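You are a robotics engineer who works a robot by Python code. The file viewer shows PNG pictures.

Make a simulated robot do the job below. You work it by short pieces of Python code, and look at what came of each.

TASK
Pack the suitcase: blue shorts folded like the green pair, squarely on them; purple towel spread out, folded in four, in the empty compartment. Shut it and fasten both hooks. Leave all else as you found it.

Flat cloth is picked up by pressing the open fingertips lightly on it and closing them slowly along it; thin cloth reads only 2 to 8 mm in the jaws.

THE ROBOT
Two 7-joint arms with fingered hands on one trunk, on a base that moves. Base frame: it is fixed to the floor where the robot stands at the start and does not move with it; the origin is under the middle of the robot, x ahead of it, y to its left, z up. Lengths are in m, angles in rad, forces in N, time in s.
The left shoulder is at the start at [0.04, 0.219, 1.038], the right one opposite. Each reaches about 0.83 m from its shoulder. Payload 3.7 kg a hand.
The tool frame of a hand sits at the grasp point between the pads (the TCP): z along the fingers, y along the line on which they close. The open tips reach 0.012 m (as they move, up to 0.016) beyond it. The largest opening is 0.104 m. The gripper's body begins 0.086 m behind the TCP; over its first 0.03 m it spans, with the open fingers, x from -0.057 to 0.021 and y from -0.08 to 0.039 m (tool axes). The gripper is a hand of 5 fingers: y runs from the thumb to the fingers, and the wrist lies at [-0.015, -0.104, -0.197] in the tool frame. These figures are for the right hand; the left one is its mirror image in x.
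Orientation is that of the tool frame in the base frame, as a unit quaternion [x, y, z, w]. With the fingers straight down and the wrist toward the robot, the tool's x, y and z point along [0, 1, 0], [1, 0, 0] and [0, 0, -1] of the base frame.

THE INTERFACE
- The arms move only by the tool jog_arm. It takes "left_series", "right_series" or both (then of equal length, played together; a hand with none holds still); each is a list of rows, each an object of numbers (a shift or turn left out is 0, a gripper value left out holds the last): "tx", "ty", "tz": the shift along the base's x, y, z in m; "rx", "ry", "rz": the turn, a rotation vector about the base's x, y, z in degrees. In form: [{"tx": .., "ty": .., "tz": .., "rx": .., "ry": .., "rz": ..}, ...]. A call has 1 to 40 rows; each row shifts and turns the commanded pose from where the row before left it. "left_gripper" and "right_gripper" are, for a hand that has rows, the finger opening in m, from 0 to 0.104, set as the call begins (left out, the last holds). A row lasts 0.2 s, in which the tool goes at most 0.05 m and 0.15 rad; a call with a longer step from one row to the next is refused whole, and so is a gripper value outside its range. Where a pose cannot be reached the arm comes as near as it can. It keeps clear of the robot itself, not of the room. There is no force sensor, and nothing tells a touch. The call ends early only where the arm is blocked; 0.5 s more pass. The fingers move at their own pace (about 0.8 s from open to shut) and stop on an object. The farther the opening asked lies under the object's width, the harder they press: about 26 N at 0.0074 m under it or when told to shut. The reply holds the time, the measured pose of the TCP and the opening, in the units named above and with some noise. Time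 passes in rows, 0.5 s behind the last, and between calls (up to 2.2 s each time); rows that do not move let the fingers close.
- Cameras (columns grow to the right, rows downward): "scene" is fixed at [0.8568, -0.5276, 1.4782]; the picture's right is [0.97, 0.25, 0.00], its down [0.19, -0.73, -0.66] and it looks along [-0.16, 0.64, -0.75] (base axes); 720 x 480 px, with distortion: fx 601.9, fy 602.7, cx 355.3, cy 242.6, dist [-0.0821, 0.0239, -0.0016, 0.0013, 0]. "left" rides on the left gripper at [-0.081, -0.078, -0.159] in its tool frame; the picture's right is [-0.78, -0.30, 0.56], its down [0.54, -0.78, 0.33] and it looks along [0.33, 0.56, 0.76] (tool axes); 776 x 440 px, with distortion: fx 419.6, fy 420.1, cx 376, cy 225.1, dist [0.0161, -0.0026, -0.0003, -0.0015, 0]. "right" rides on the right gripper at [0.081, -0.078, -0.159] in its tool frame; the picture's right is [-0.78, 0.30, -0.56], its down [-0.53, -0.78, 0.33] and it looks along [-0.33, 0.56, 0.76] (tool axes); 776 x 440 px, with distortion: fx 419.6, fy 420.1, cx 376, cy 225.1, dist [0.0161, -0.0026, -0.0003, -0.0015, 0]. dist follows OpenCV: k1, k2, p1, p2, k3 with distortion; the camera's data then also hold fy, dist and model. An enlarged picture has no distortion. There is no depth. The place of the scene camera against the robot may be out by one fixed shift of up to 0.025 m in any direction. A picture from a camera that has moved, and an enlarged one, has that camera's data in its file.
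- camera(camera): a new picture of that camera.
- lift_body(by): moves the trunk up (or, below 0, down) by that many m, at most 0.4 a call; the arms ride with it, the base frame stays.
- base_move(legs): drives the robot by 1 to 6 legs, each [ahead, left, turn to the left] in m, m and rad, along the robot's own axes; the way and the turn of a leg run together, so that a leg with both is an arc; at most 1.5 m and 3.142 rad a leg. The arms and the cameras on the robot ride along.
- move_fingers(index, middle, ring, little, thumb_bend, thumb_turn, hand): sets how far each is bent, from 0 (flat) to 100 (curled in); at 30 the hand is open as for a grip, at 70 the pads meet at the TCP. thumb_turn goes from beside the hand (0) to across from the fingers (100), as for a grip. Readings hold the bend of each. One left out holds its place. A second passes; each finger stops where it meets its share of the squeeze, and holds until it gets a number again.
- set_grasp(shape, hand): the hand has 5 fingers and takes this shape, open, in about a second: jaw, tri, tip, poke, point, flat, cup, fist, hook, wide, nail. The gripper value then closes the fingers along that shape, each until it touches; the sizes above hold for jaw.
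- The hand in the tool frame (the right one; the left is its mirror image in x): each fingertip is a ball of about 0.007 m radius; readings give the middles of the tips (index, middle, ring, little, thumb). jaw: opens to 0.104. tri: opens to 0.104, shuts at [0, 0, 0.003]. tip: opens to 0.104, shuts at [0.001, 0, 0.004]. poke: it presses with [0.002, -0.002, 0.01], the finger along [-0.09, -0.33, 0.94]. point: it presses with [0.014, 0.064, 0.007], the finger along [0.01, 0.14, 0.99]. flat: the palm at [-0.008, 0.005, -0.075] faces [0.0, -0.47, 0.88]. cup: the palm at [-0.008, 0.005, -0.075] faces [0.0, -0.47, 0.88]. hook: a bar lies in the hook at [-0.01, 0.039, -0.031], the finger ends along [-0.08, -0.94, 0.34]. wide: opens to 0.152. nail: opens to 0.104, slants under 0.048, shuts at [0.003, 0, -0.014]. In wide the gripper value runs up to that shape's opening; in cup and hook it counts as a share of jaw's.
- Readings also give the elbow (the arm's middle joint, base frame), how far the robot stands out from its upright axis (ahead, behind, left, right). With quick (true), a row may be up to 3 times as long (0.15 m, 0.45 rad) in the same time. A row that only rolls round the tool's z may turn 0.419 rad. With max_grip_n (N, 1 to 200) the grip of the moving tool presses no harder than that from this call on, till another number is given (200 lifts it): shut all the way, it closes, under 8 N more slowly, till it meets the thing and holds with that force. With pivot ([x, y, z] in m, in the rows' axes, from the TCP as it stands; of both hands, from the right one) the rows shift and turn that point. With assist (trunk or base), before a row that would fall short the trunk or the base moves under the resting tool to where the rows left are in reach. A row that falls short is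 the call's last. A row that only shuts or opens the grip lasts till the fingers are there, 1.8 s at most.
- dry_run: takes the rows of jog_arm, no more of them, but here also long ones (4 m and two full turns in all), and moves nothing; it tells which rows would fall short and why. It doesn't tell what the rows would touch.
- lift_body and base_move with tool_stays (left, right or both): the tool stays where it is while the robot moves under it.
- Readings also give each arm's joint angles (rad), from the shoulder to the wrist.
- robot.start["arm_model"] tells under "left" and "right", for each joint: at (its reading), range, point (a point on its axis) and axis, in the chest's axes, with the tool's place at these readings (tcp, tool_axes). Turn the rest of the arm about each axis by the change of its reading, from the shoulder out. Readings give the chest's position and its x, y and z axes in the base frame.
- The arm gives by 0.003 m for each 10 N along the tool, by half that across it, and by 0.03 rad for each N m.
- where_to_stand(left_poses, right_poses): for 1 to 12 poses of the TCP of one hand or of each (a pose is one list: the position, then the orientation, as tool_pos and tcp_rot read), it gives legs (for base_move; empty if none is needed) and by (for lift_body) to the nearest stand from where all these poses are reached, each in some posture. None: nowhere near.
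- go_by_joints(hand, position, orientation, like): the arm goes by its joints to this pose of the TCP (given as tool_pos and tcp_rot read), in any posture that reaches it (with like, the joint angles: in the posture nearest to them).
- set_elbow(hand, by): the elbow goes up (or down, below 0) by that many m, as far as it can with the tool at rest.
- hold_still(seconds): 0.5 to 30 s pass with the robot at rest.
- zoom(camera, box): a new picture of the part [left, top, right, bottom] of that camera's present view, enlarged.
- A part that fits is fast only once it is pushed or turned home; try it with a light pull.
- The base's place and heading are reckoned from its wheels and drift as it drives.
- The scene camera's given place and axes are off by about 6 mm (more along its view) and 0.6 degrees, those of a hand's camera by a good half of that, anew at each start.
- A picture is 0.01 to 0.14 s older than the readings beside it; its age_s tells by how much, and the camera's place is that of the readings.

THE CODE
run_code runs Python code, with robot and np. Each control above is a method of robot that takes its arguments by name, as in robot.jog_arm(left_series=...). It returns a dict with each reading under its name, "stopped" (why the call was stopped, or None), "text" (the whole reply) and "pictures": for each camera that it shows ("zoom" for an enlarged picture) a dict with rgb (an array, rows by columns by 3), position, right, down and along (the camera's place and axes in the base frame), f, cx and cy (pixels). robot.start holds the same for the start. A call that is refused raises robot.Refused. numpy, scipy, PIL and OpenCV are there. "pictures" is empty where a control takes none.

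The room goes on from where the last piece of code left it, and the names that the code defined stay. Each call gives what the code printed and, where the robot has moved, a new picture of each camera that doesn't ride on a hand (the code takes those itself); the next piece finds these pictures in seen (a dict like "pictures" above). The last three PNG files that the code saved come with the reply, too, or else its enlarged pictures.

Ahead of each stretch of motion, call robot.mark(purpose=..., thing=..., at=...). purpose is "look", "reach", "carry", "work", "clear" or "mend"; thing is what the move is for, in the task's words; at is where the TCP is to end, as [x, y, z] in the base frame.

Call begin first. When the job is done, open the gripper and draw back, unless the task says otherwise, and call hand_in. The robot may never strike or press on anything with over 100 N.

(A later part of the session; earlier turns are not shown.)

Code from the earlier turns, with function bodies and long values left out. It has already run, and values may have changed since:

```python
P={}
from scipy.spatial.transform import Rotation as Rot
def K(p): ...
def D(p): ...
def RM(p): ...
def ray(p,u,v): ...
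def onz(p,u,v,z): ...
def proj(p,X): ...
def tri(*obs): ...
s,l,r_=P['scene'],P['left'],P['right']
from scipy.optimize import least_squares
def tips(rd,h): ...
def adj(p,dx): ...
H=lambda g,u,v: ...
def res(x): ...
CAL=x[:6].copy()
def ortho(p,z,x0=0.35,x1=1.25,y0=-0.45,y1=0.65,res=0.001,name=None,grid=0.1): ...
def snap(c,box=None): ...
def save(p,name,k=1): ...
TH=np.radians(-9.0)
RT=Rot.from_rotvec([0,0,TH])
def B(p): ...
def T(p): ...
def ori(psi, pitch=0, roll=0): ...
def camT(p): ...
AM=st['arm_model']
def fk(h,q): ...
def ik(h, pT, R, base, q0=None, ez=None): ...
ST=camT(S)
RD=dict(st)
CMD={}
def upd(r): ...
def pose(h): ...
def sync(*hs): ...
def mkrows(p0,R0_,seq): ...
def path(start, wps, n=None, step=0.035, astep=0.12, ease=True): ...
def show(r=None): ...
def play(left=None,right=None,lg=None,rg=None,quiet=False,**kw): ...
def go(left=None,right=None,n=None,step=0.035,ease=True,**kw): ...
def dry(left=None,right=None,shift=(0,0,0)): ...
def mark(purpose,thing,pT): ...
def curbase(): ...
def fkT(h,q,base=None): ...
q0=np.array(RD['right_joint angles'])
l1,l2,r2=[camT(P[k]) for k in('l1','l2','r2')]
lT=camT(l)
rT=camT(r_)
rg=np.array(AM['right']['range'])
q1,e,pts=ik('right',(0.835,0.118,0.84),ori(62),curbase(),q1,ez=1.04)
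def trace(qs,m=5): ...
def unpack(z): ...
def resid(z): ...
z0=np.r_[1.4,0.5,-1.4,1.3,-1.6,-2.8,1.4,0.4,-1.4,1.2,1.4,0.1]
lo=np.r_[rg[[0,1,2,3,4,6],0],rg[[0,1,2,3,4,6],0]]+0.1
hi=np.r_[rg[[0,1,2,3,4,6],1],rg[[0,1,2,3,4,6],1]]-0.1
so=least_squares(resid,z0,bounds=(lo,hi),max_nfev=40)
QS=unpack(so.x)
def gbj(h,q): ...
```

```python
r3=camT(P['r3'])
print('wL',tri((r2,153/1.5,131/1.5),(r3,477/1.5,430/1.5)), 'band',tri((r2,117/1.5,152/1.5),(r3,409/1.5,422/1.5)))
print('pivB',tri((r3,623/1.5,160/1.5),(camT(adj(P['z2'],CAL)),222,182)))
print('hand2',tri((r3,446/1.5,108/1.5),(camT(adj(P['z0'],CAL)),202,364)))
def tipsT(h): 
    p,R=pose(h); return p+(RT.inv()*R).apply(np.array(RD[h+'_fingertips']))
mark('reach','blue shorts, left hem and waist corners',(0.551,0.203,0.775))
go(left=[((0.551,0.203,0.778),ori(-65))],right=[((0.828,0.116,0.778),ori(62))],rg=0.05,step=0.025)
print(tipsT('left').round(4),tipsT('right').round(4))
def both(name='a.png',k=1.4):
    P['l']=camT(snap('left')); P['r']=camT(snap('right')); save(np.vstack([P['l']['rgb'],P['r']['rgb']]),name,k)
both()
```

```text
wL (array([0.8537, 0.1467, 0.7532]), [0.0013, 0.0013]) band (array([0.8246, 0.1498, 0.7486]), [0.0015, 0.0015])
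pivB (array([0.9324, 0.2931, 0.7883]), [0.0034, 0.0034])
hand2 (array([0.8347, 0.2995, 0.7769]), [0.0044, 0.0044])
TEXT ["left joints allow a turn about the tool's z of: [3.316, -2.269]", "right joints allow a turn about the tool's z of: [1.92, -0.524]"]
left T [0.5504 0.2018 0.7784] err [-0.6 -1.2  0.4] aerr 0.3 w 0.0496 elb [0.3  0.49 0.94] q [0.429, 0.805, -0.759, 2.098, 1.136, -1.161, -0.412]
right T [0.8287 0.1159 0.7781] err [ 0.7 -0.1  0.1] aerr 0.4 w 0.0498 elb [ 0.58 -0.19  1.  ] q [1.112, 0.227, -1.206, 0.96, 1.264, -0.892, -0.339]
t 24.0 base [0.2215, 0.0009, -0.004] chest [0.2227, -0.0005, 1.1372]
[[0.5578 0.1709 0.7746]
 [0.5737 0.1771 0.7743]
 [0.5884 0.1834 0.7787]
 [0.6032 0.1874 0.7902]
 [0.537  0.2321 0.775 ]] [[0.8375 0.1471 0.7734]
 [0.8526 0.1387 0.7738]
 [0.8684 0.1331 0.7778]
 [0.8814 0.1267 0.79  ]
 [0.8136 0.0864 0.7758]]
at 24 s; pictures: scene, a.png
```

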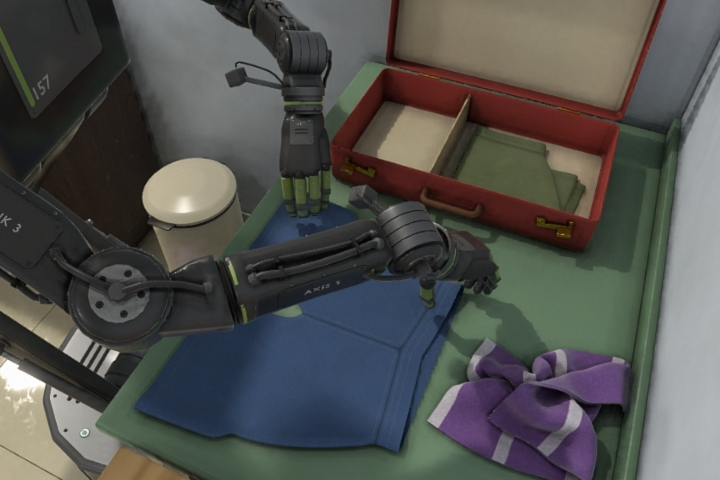

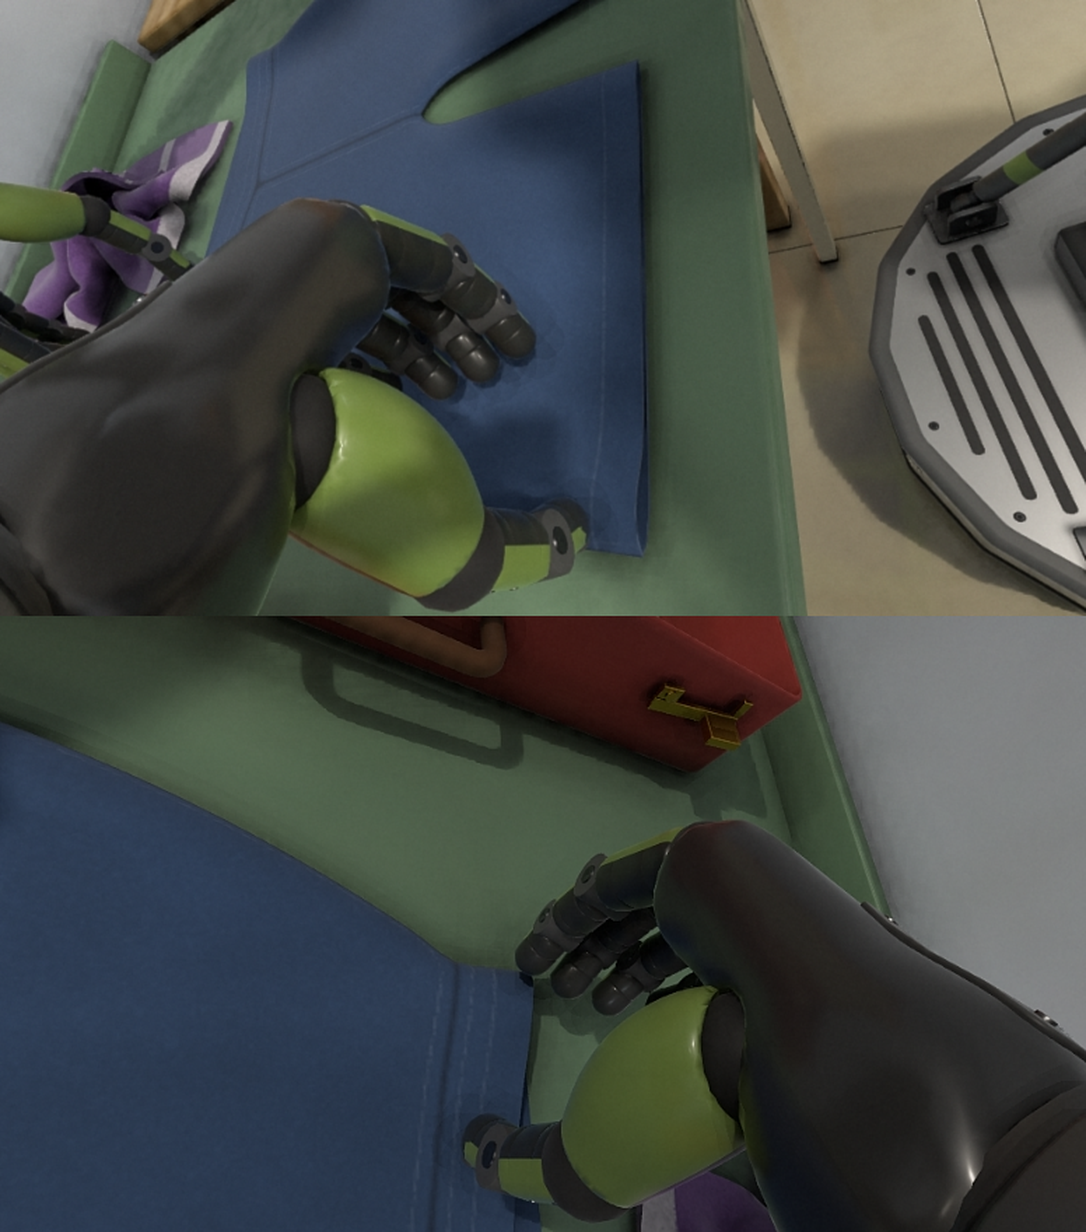

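```python
def tipinfo(h): print(h,'z cmd',round(CMD[h][0][2],4),'meas',round(pose(h)[0][2],4),'tips',np.array(RD[h+'_fingertips'])[[0,1,4]].tolist(),'w',RD[h+'_grip_width'])
for z in (0.766,0.762,0.758):
    go(left=[((0.551,0.203,z),ori(-65))],right=[((0.824,0.110,z),ori(62))],n=2 if z>0.765 else 1,quiet=True)
    tipinfo('left');tipinfo('right')
    if max(pose(h)[0][2]-z for h in('left','right'))>0.0018: break
both()
```

```text
TEXT ["left joints allow a turn about the tool's z of: [3.316, -2.269]", "right joints allow a turn about the tool's z of: [1.92, -0.524]"]
left z cmd 0.766 meas 0.7668 tips [[-0.0062, 0.0311, 0.0038], [0.0108, 0.0322, 0.004], [0.0005, -0.0331, 0.0034]] w 0.0496
right z cmd 0.766 meas 0.7661 tips [[0.0068, 0.0318, 0.0045], [-0.0105, 0.0314, 0.0041], [-0.0004, -0.0331, 0.0025]] w 0.0498
TEXT ["left joints allow a turn about the tool's z of: [3.316, -2.269]", "right joints allow a turn about the tool's z of: [1.92, -0.524]"]
left z cmd 0.762 meas 0.763 tips [[-0.0062, 0.0311, 0.0038], [0.0108, 0.0322, 0.0034], [0.0005, -0.0331, 0.0034]] w 0.0496
right z cmd 0.762 meas 0.7621 tips [[0.0068, 0.0318, 0.0045], [-0.0105, 0.0314, 0.0041], [-0.0004, -0.0331, 0.0025]] w 0.0498
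TEXT ["left joints allow a turn about the tool's z of: [3.316, -2.269]", "right joints allow a turn about the tool's z of: [1.92, -0.524]"]
left z cmd 0.758 meas 0.7619 tips [[-0.0051, 0.031, 0.0047], [0.0114, 0.0312, 0.0026], [0.0005, -0.0331, 0.0034]] w 0.0496
right z cmd 0.758 meas 0.7594 tips [[0.0068, 0.0318, 0.0045], [-0.0105, 0.0314, 0.0041], [-0.0004, -0.0331, 0.0025]] w 0.05
at 26 s; pictures: scene, a.png
```

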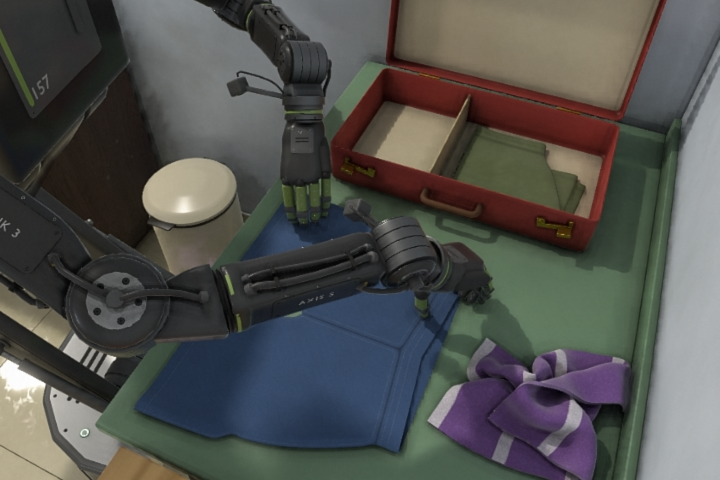

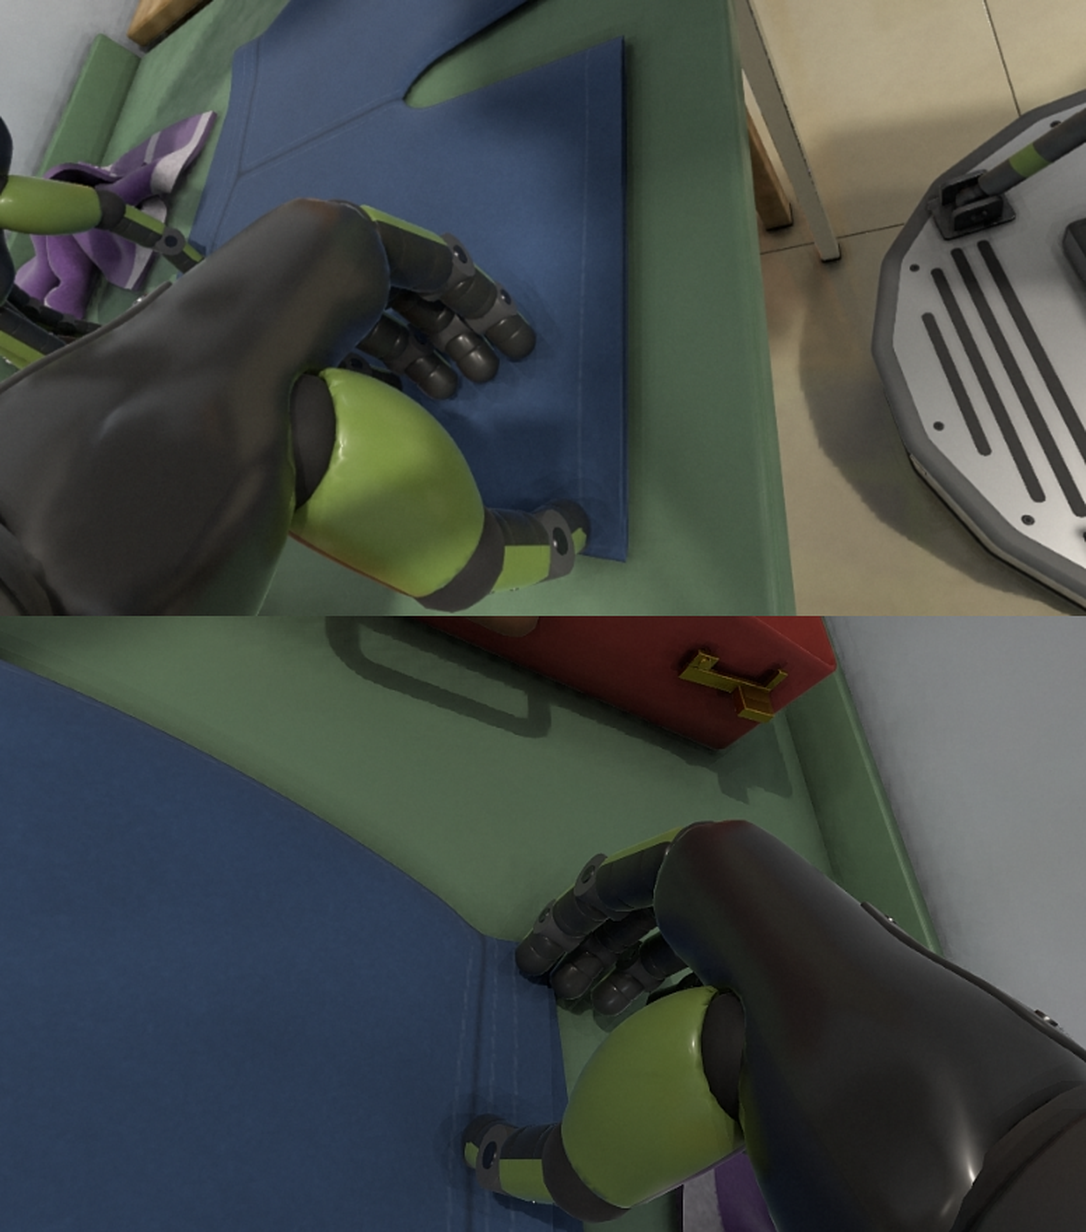

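```python
def ydir(h): return (RT.inv()*CMD[h][1]).apply([0,1,0])
mark('work','blue shorts, pinch the corners',(0.56,0.183,0.76))
ims=[]
w0=0.05
for w in (0.034,0.018):
    d=(w0-w)/2*0.8; w0=w
    pl=CMD['left'][0]+ydir('left')*d; pl[2]=0.760
    pr=CMD['right'][0]-ydir('right')*d; pr[2]=0.757
    go(left=[(pl,CMD['left'][1])],right=[(pr,CMD['right'][1])],n=1,lg=w,rg=w,quiet=True)
    tipinfo('left');tipinfo('right')
    ims.append(np.vstack([snap('left')['rgb'],snap('right')['rgb']]))
save(np.hstack(ims),'a.png',1.2)
```

```text
TEXT ["left joints allow a turn about the tool's z of: [3.316, -2.269]", "right joints allow a turn about the tool's z of: [1.92, -0.524]"]
left z cmd 0.76 meas 0.7623 tips [[-0.0055, 0.0246, 0.0049], [0.0114, 0.0247, 0.0032], [-0.0002, -0.0264, 0.0025]] w 0.0389
right z cmd 0.757 meas 0.7588 tips [[0.0061, 0.0265, 0.0043], [-0.011, 0.0249, 0.0042], [0.0001, -0.0271, 0.0031]] w 0.0391
TEXT ["left joints allow a turn about the tool's z of: [3.316, -2.269]", "right joints allow a turn about the tool's z of: [2.094, -0.524]"]
left z cmd 0.76 meas 0.7618 tips [[-0.0063, 0.0115, 0.0033], [0.0111, 0.0134, 0.0029], [-0.0004, -0.0029, -0.0021]] w 0.0148
right z cmd 0.757 meas 0.7579 tips [[0.0063, 0.0143, 0.0032], [-0.011, 0.0133, 0.0029], [0.0022, -0.0028, -0.0009]] w 0.0155
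at 28 s; pictures: scene, a.png
```

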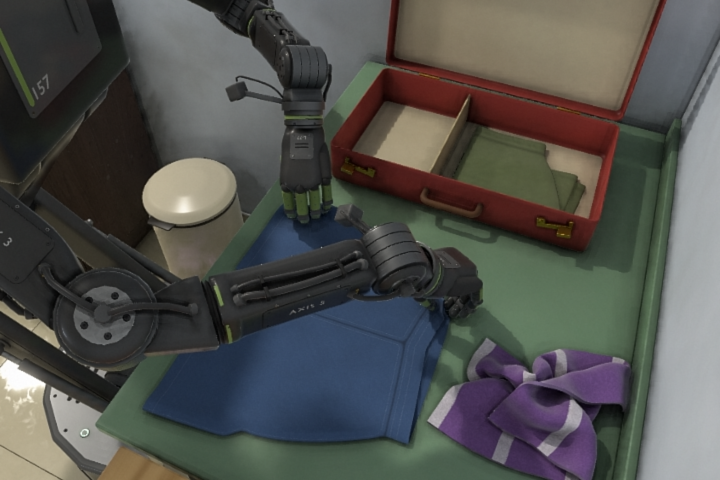

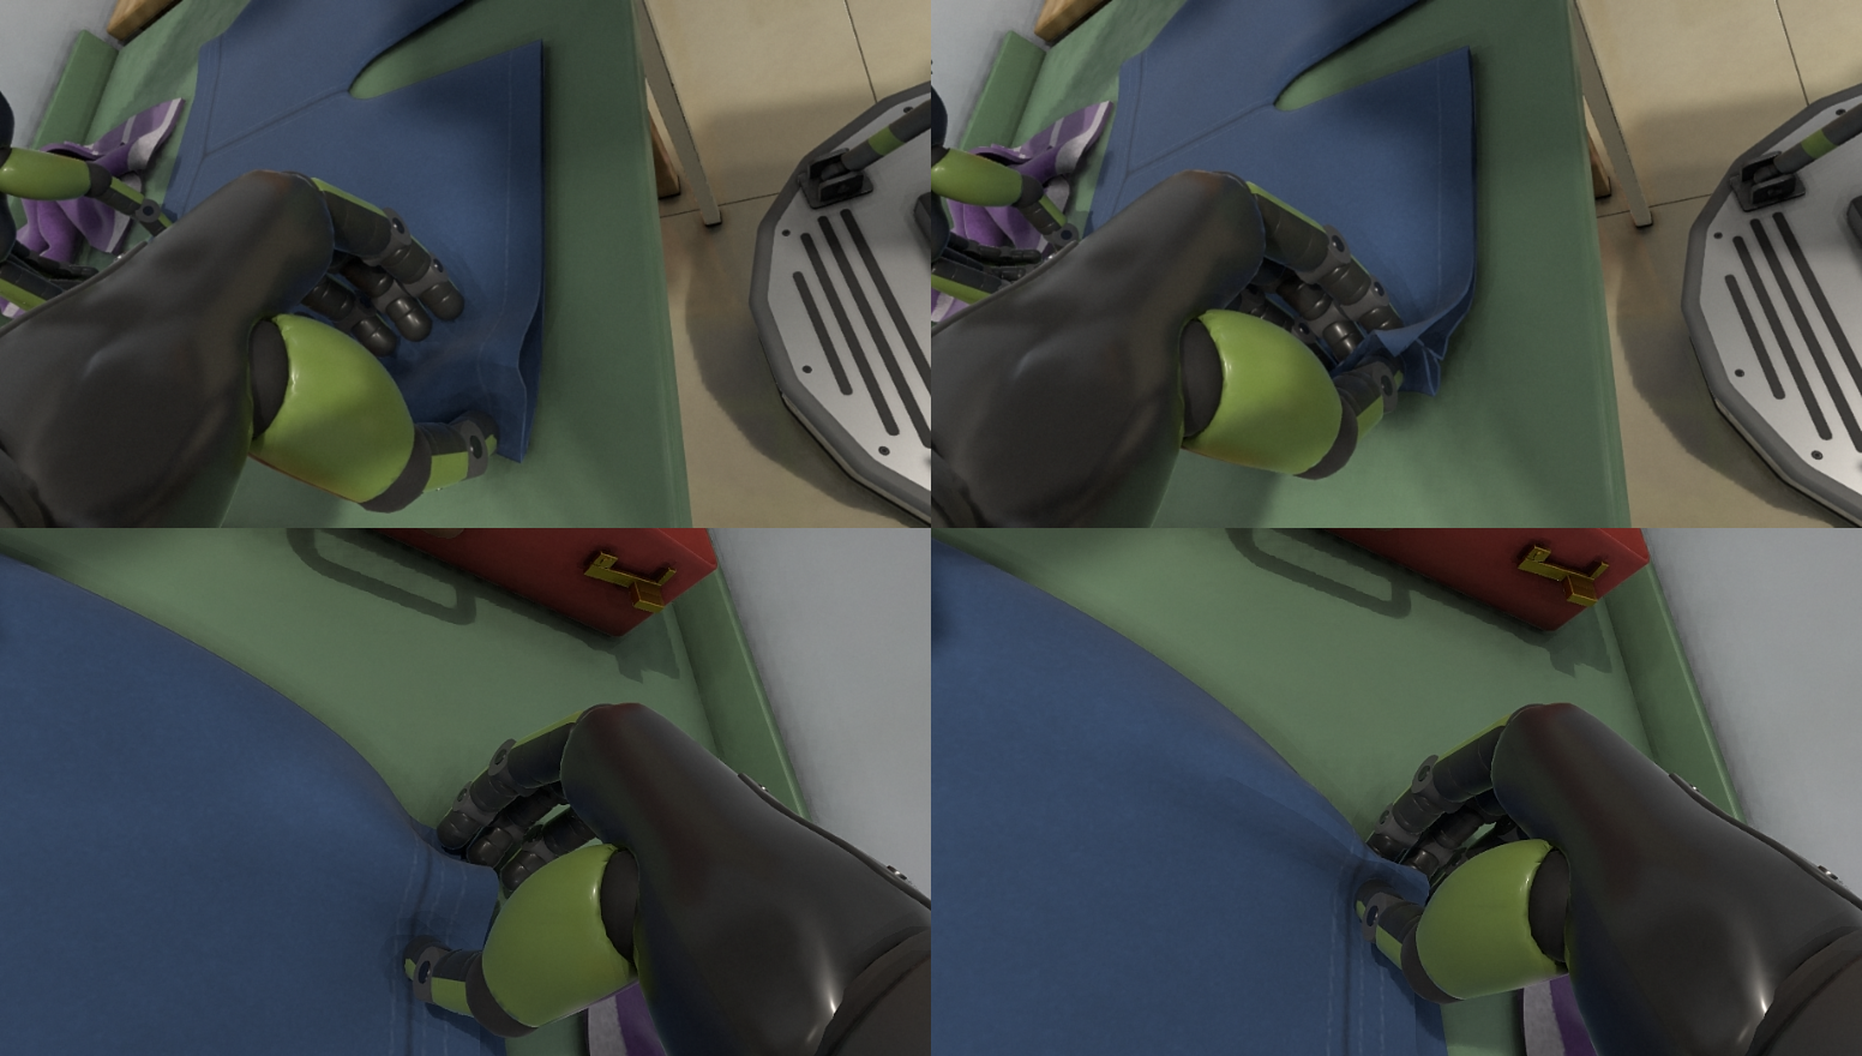

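```python
go(left=[CMD['left']],right=[CMD['right']],n=1,lg=0,rg=0,quiet=True); tipinfo('left');tipinfo('right')
print(tipsT('left').round(3),tipsT('right').round(3))
pl0=CMD['left'][0].copy(); pr0=CMD['right'][0].copy(); print(pl0,pr0)
mark('work','blue shorts, fold left half onto right',(0.56,-0.13,0.78))
go(left=[(pl0+[0,-0.015,0.05],ori(-65))],right=[(pr0+[0,-0.012,0.03],ori(62))],n=4)
both()
```

```text
TEXT ["left joints allow a turn about the tool's z of: [3.316, -2.269]", "right joints allow a turn about the tool's z of: [2.094, -0.524]"]
left z cmd 0.76 meas 0.7624 tips [[-0.0098, 0.008, 0.0026], [0.0113, 0.0089, 0.0031], [-0.002, -0.0062, 0.0008]] w 0.0044
right z cmd 0.757 meas 0.7584 tips [[0.0061, 0.0097, 0.0031], [-0.0096, 0.0103, 0.0035], [0.0006, -0.0065, 0.001]] w 0.0061
[[0.55  0.178 0.76 ]
 [0.57  0.186 0.759]
 [0.584 0.197 0.761]
 [0.597 0.202 0.774]
 [0.552 0.194 0.762]] [[0.818 0.11  0.755]
 [0.832 0.103 0.755]
 [0.844 0.091 0.759]
 [0.858 0.085 0.77 ]
 [0.815 0.093 0.757]]
[0.55640951 0.19139926 0.76      ] [0.81799076 0.09869827 0.757     ]
TEXT ["left joints allow a turn about the tool's z of: [3.316, -1.571]", "right joints allow a turn about the tool's z of: [2.269, -0.698]"]
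left T [0.5553 0.1747 0.8106] err [-1.1 -1.7  0.6] aerr 0.3 w 0.0015 elb [0.32 0.48 0.93] q [0.515, 0.731, -0.775, 2.145, 1.11, -1.26, -0.297]
right T [0.8181 0.0864 0.7867] err [ 0.1 -0.3 -0.3] aerr 0.3 w 0.0007 elb [ 0.57 -0.22  1.  ] q [1.086, 0.34, -1.189, 1.122, 1.244, -0.923, -0.29]
t 30.7 base [0.2215, 0.0009, -0.004] chest [0.2229, -0.0009, 1.1372]
at 31 s; pictures: scene, a.png
```

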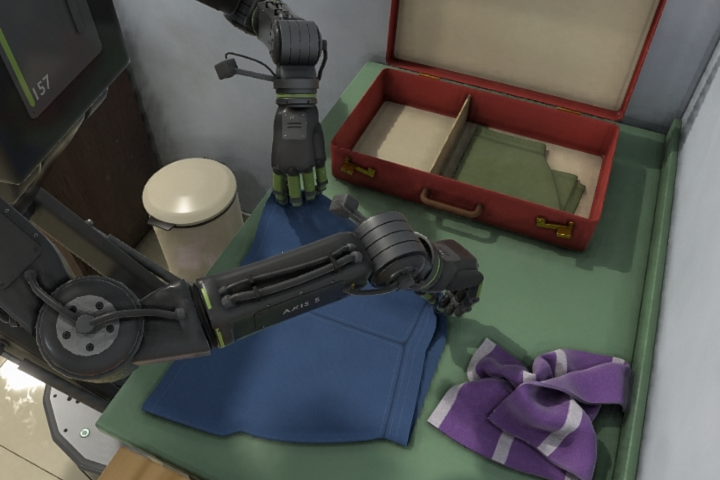

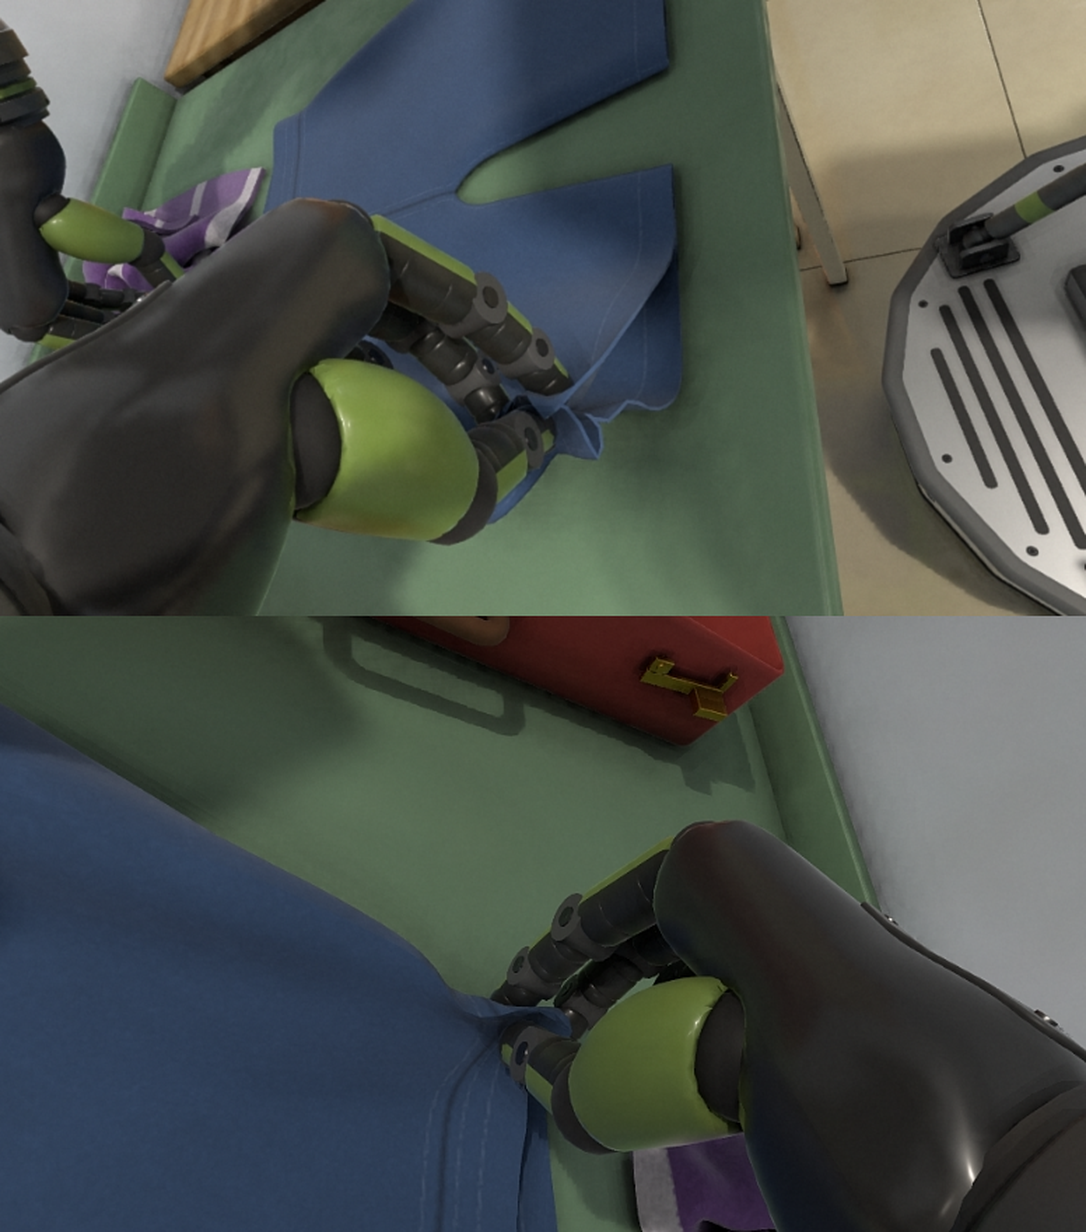

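```python
def scn(box=None): return camT(snap('scene',box))
sc=scn(); save(ortho(sc,0.752,0.45,1.0,-0.28,0.35,0.0007,grid=0.05),'o.png')
print('crotch',onz(P['l'],457/1.4,191/1.4,0.751),'hRi',onz(P['l'],668/1.4,70/1.4,0.751),'hLi',onz(P['l'],671/1.4,166/1.4,0.751))
_=dry([((0.556,0.11,0.875),ori(-65)),((0.556,0.02,0.89),ori(-65,-5)),((0.556,-0.08,0.85),ori(-65,-15)),((0.556,-0.135,0.785),ori(-65,-20))],
      [((0.818,0.06,0.81),ori(62)),((0.818,0.025,0.815),ori(62,5)),((0.818,-0.015,0.805),ori(62,15)),((0.818,-0.045,0.78),ori(62,20))])
```

```text
crotch [0.65768894 0.02057749 0.751     ] hRi [ 0.52687085 -0.00708432  0.751     ] hLi [0.52708325 0.04864112 0.751     ]
every row is in reach
left fingertips at the last pose, as now bent (base frame): [[0.517, -0.231, 0.779], [0.538, -0.225, 0.779], [0.554, -0.216, 0.785], [0.57, -0.217, 0.795], [0.524, -0.219, 0.787]]
right fingertips at the last pose, as now bent (base frame): [[0.8, -0.158, 0.779], [0.815, -0.174, 0.778], [0.823, -0.188, 0.779], [0.834, -0.199, 0.792], [0.8, -0.173, 0.78]]
at 31 s; pictures: scene, o.png
```

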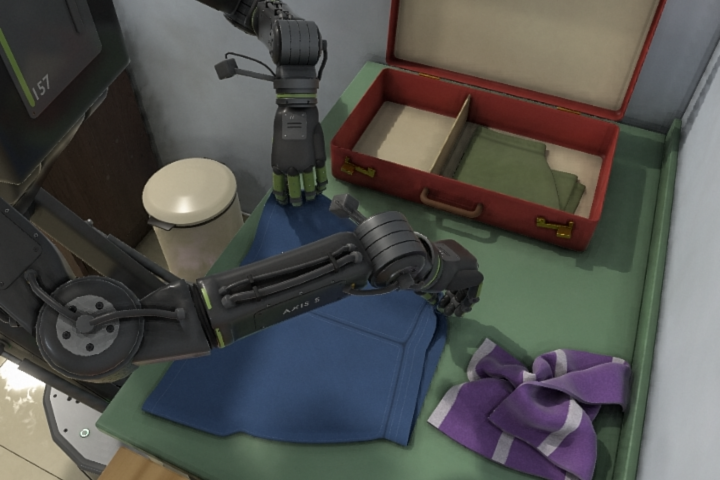

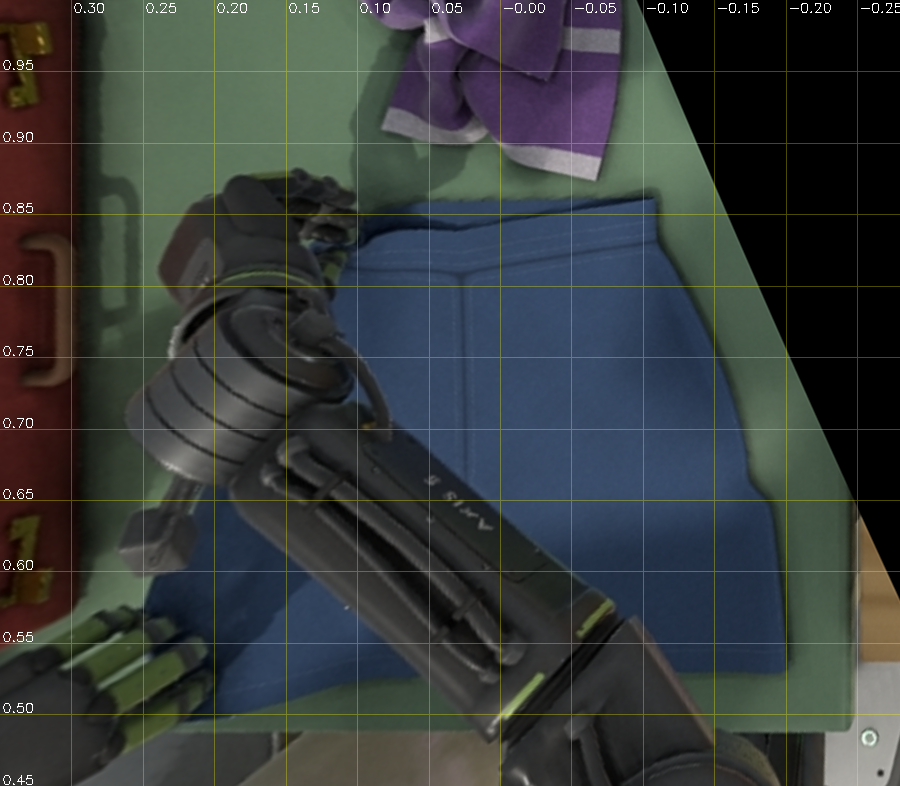

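```python
go(left=[((0.556,0.11,0.875),ori(-65)),((0.556,0.02,0.89),ori(-65,-5)),((0.558,-0.075,0.85),ori(-65,-15)),((0.560,-0.125,0.795),ori(-65,-20))],
   right=[((0.818,0.06,0.808),ori(62)),((0.818,0.025,0.813),ori(62,5)),((0.819,-0.01,0.803),ori(62,15)),((0.820,-0.036,0.785),ori(62,20))],n=16)
both(); save(scn([100,220,480,470]),'b.png',2)
```

```text
TEXT ["left joints allow a turn about the tool's z of: [0.698, -0.524]", "right joints allow a turn about the tool's z of: [0.175, -1.222]"]
left T [ 0.559  -0.1265  0.7954] err [-1.  -1.5  0.4] aerr 0.5 w 0.0 elb [0.51 0.2  1.01] q [1.152, -0.258, -1.557, 1.381, 1.054, -1.326, 0.34]
right T [ 0.8205 -0.0363  0.7843] err [ 0.5 -0.3 -0.7] aerr 0.3 w 0.0 elb [ 0.51 -0.34  0.97] q [0.791, 0.714, -0.937, 1.335, 1.667, -0.665, -0.82]
t 35.4 base [0.2215, 0.0009, -0.004] chest [0.2229, -0.0037, 1.1364]
at 36 s; pictures: scene, a.png, b.png
```

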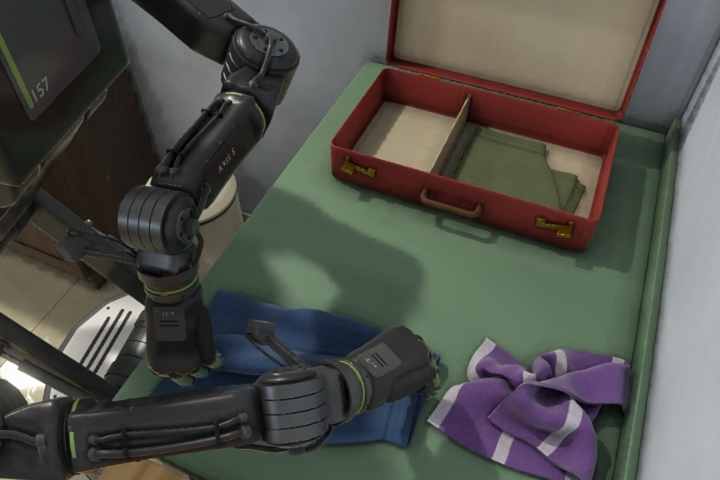

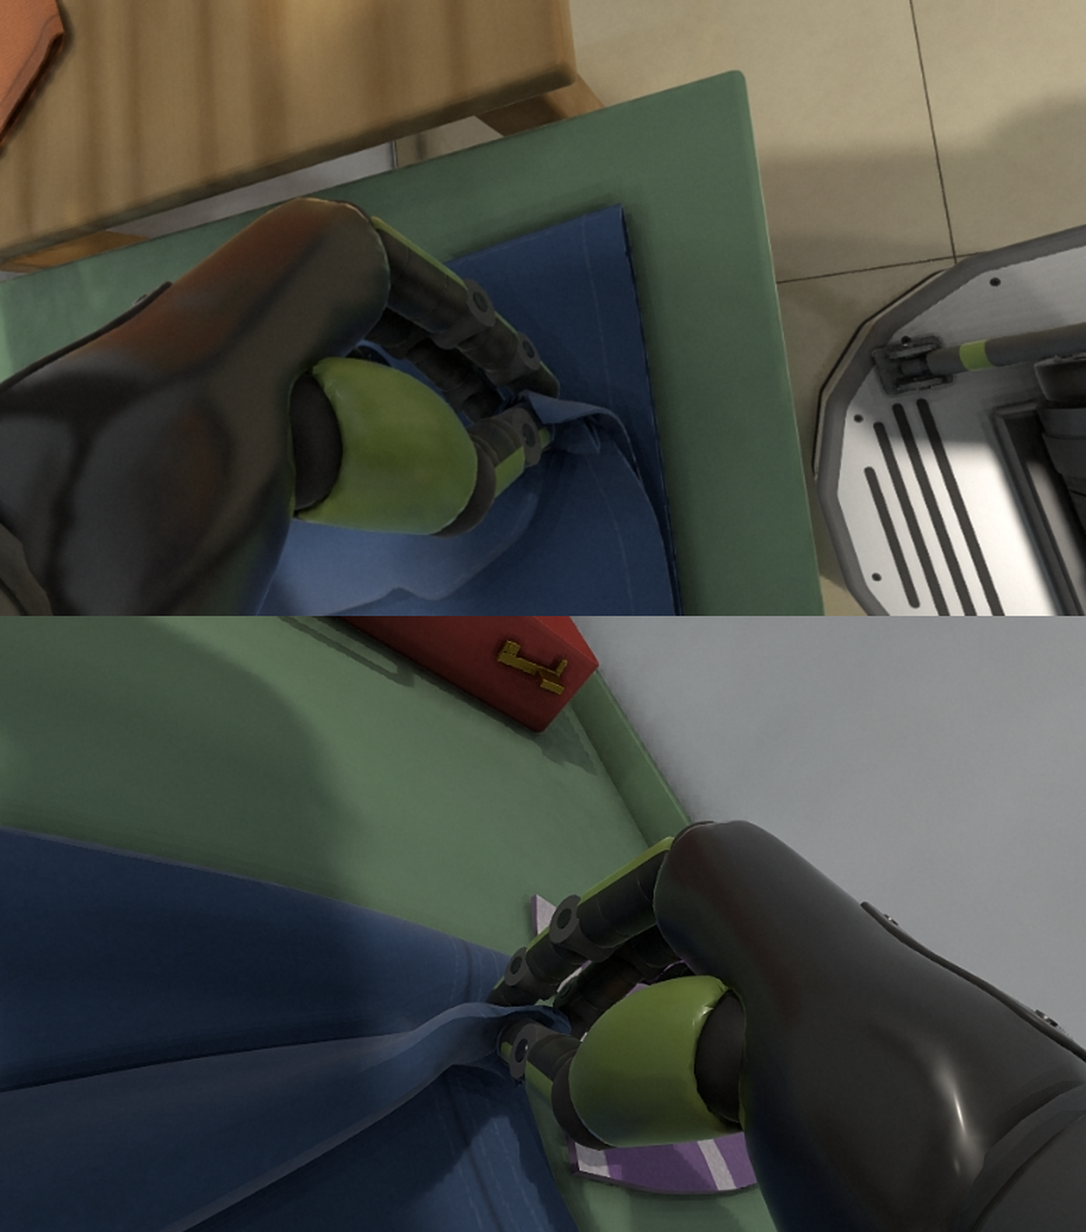

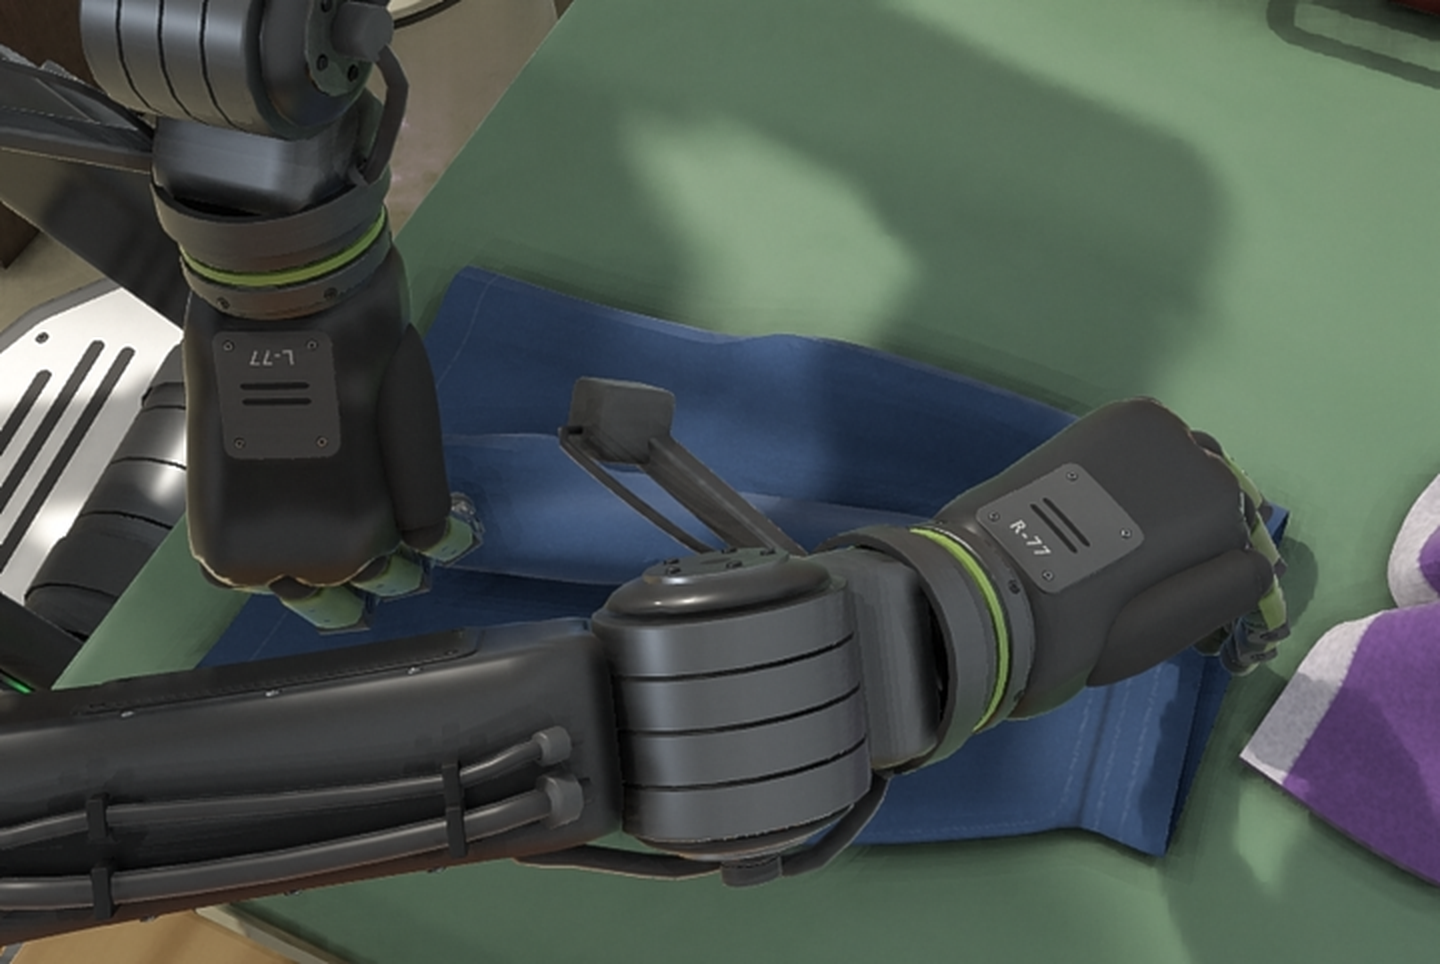

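```python
sz=scn([100,220,480,470])
a=ortho(sz,0.76,0.45,0.95,-0.28,0.15,0.0007,grid=0.05); b=ortho(P['r'],0.76,0.45,0.95,-0.28,0.15,0.0007,grid=0.05); c_=ortho(P['l'],0.76,0.45,0.95,-0.28,0.15,0.0007,grid=0.05)
save(np.clip(np.hstack([a,b,c_])*1.4,0,255).astype('u1'),'o.png')
print(tipsT('left').round(3),tipsT('right').round(3))
```

```text
[[ 0.556 -0.137  0.787]
 [ 0.572 -0.126  0.789]
 [ 0.584 -0.115  0.796]
 [ 0.601 -0.115  0.805]
 [ 0.557 -0.126  0.797]] [[ 0.818 -0.022  0.783]
 [ 0.835 -0.035  0.783]
 [ 0.844 -0.049  0.783]
 [ 0.858 -0.059  0.796]
 [ 0.819 -0.036  0.785]]
at 36 s; pictures: o.png
```

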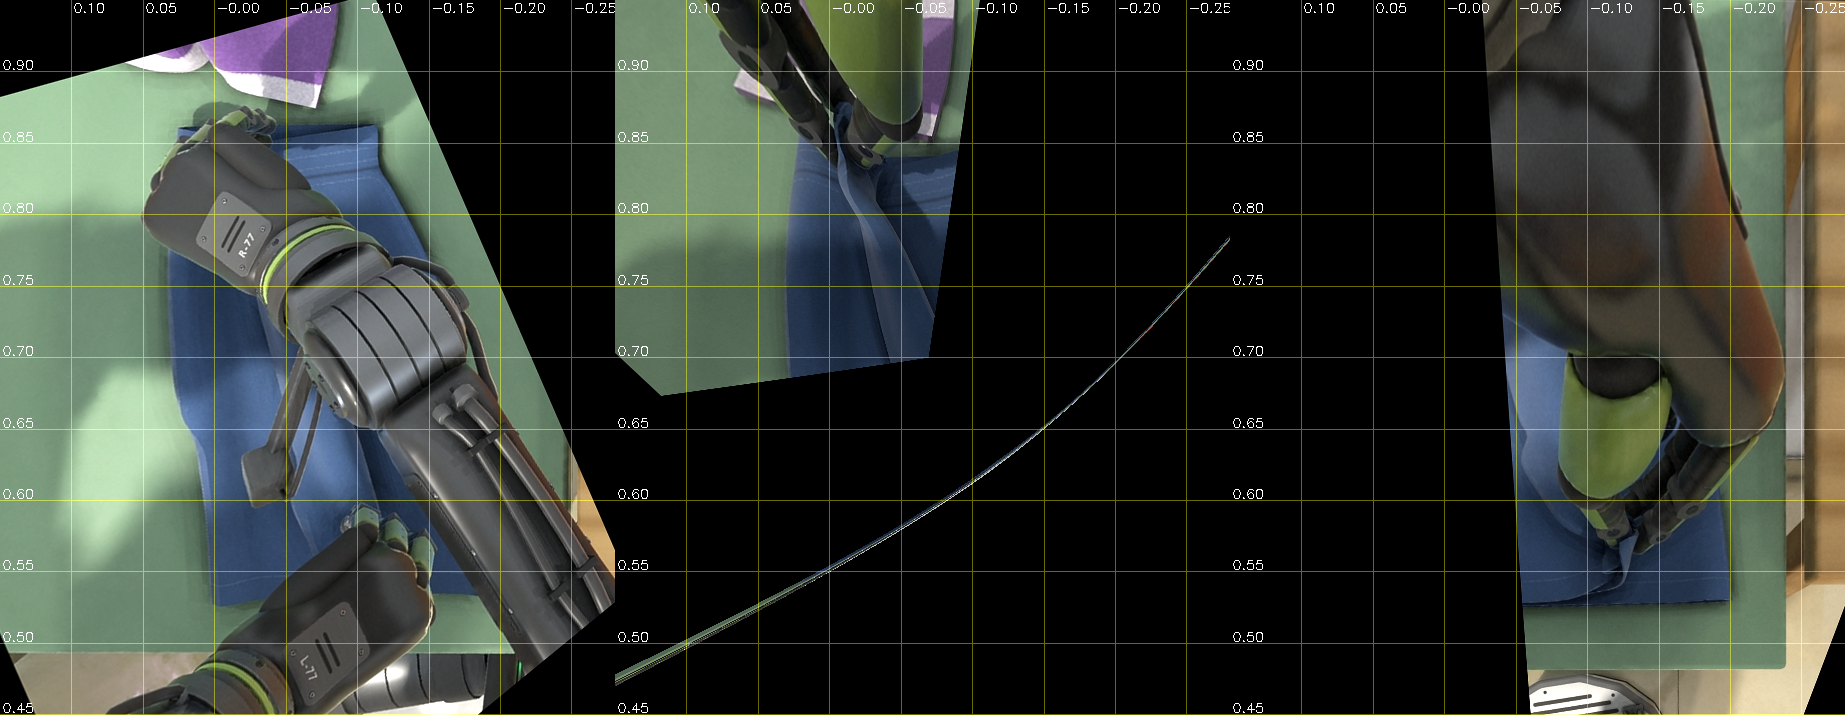

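```python
go(left=[((0.560,-0.136,0.781),ori(-65,-8))],right=[((0.821,-0.043,0.777),ori(62,8))],n=3,quiet=True)
mark('clear','blue shorts',(0.56,-0.155,0.781))
go(left=[((0.562,-0.156,0.781),ori(-65,0))],right=[((0.818,-0.063,0.777),ori(62,0))],n=3,lg=0.05,rg=0.05)
both(); save(scn([100,220,480,470]),'b.png',2)
```

```text
TEXT ["left joints allow a turn about the tool's z of: [1.047, -0.873]", "right joints allow a turn about the tool's z of: [2.094, -1.047]"]
TEXT ["left joints allow a turn about the tool's z of: [1.047, -0.698]", "right joints allow a turn about the tool's z of: [2.269, -0.873]"]
left T [ 0.5604 -0.1579  0.7814] err [-1.6 -1.9  0.4] aerr 0.5 w 0.0473 elb [0.5  0.24 0.98] q [1.023, -0.133, -1.576, 1.552, 0.771, -1.03, 0.438]
right T [ 0.8185 -0.0627  0.7768] err [ 0.5  0.3 -0.2] aerr 0.3 w 0.049 elb [ 0.54 -0.32  1.  ] q [0.99, 0.677, -1.107, 1.274, 1.433, -0.929, -0.527]
t 37.9 base [0.2215, 0.0009, -0.004] chest [0.2228, -0.0036, 1.1364]
at 38 s; pictures: scene, a.png, b.png
```

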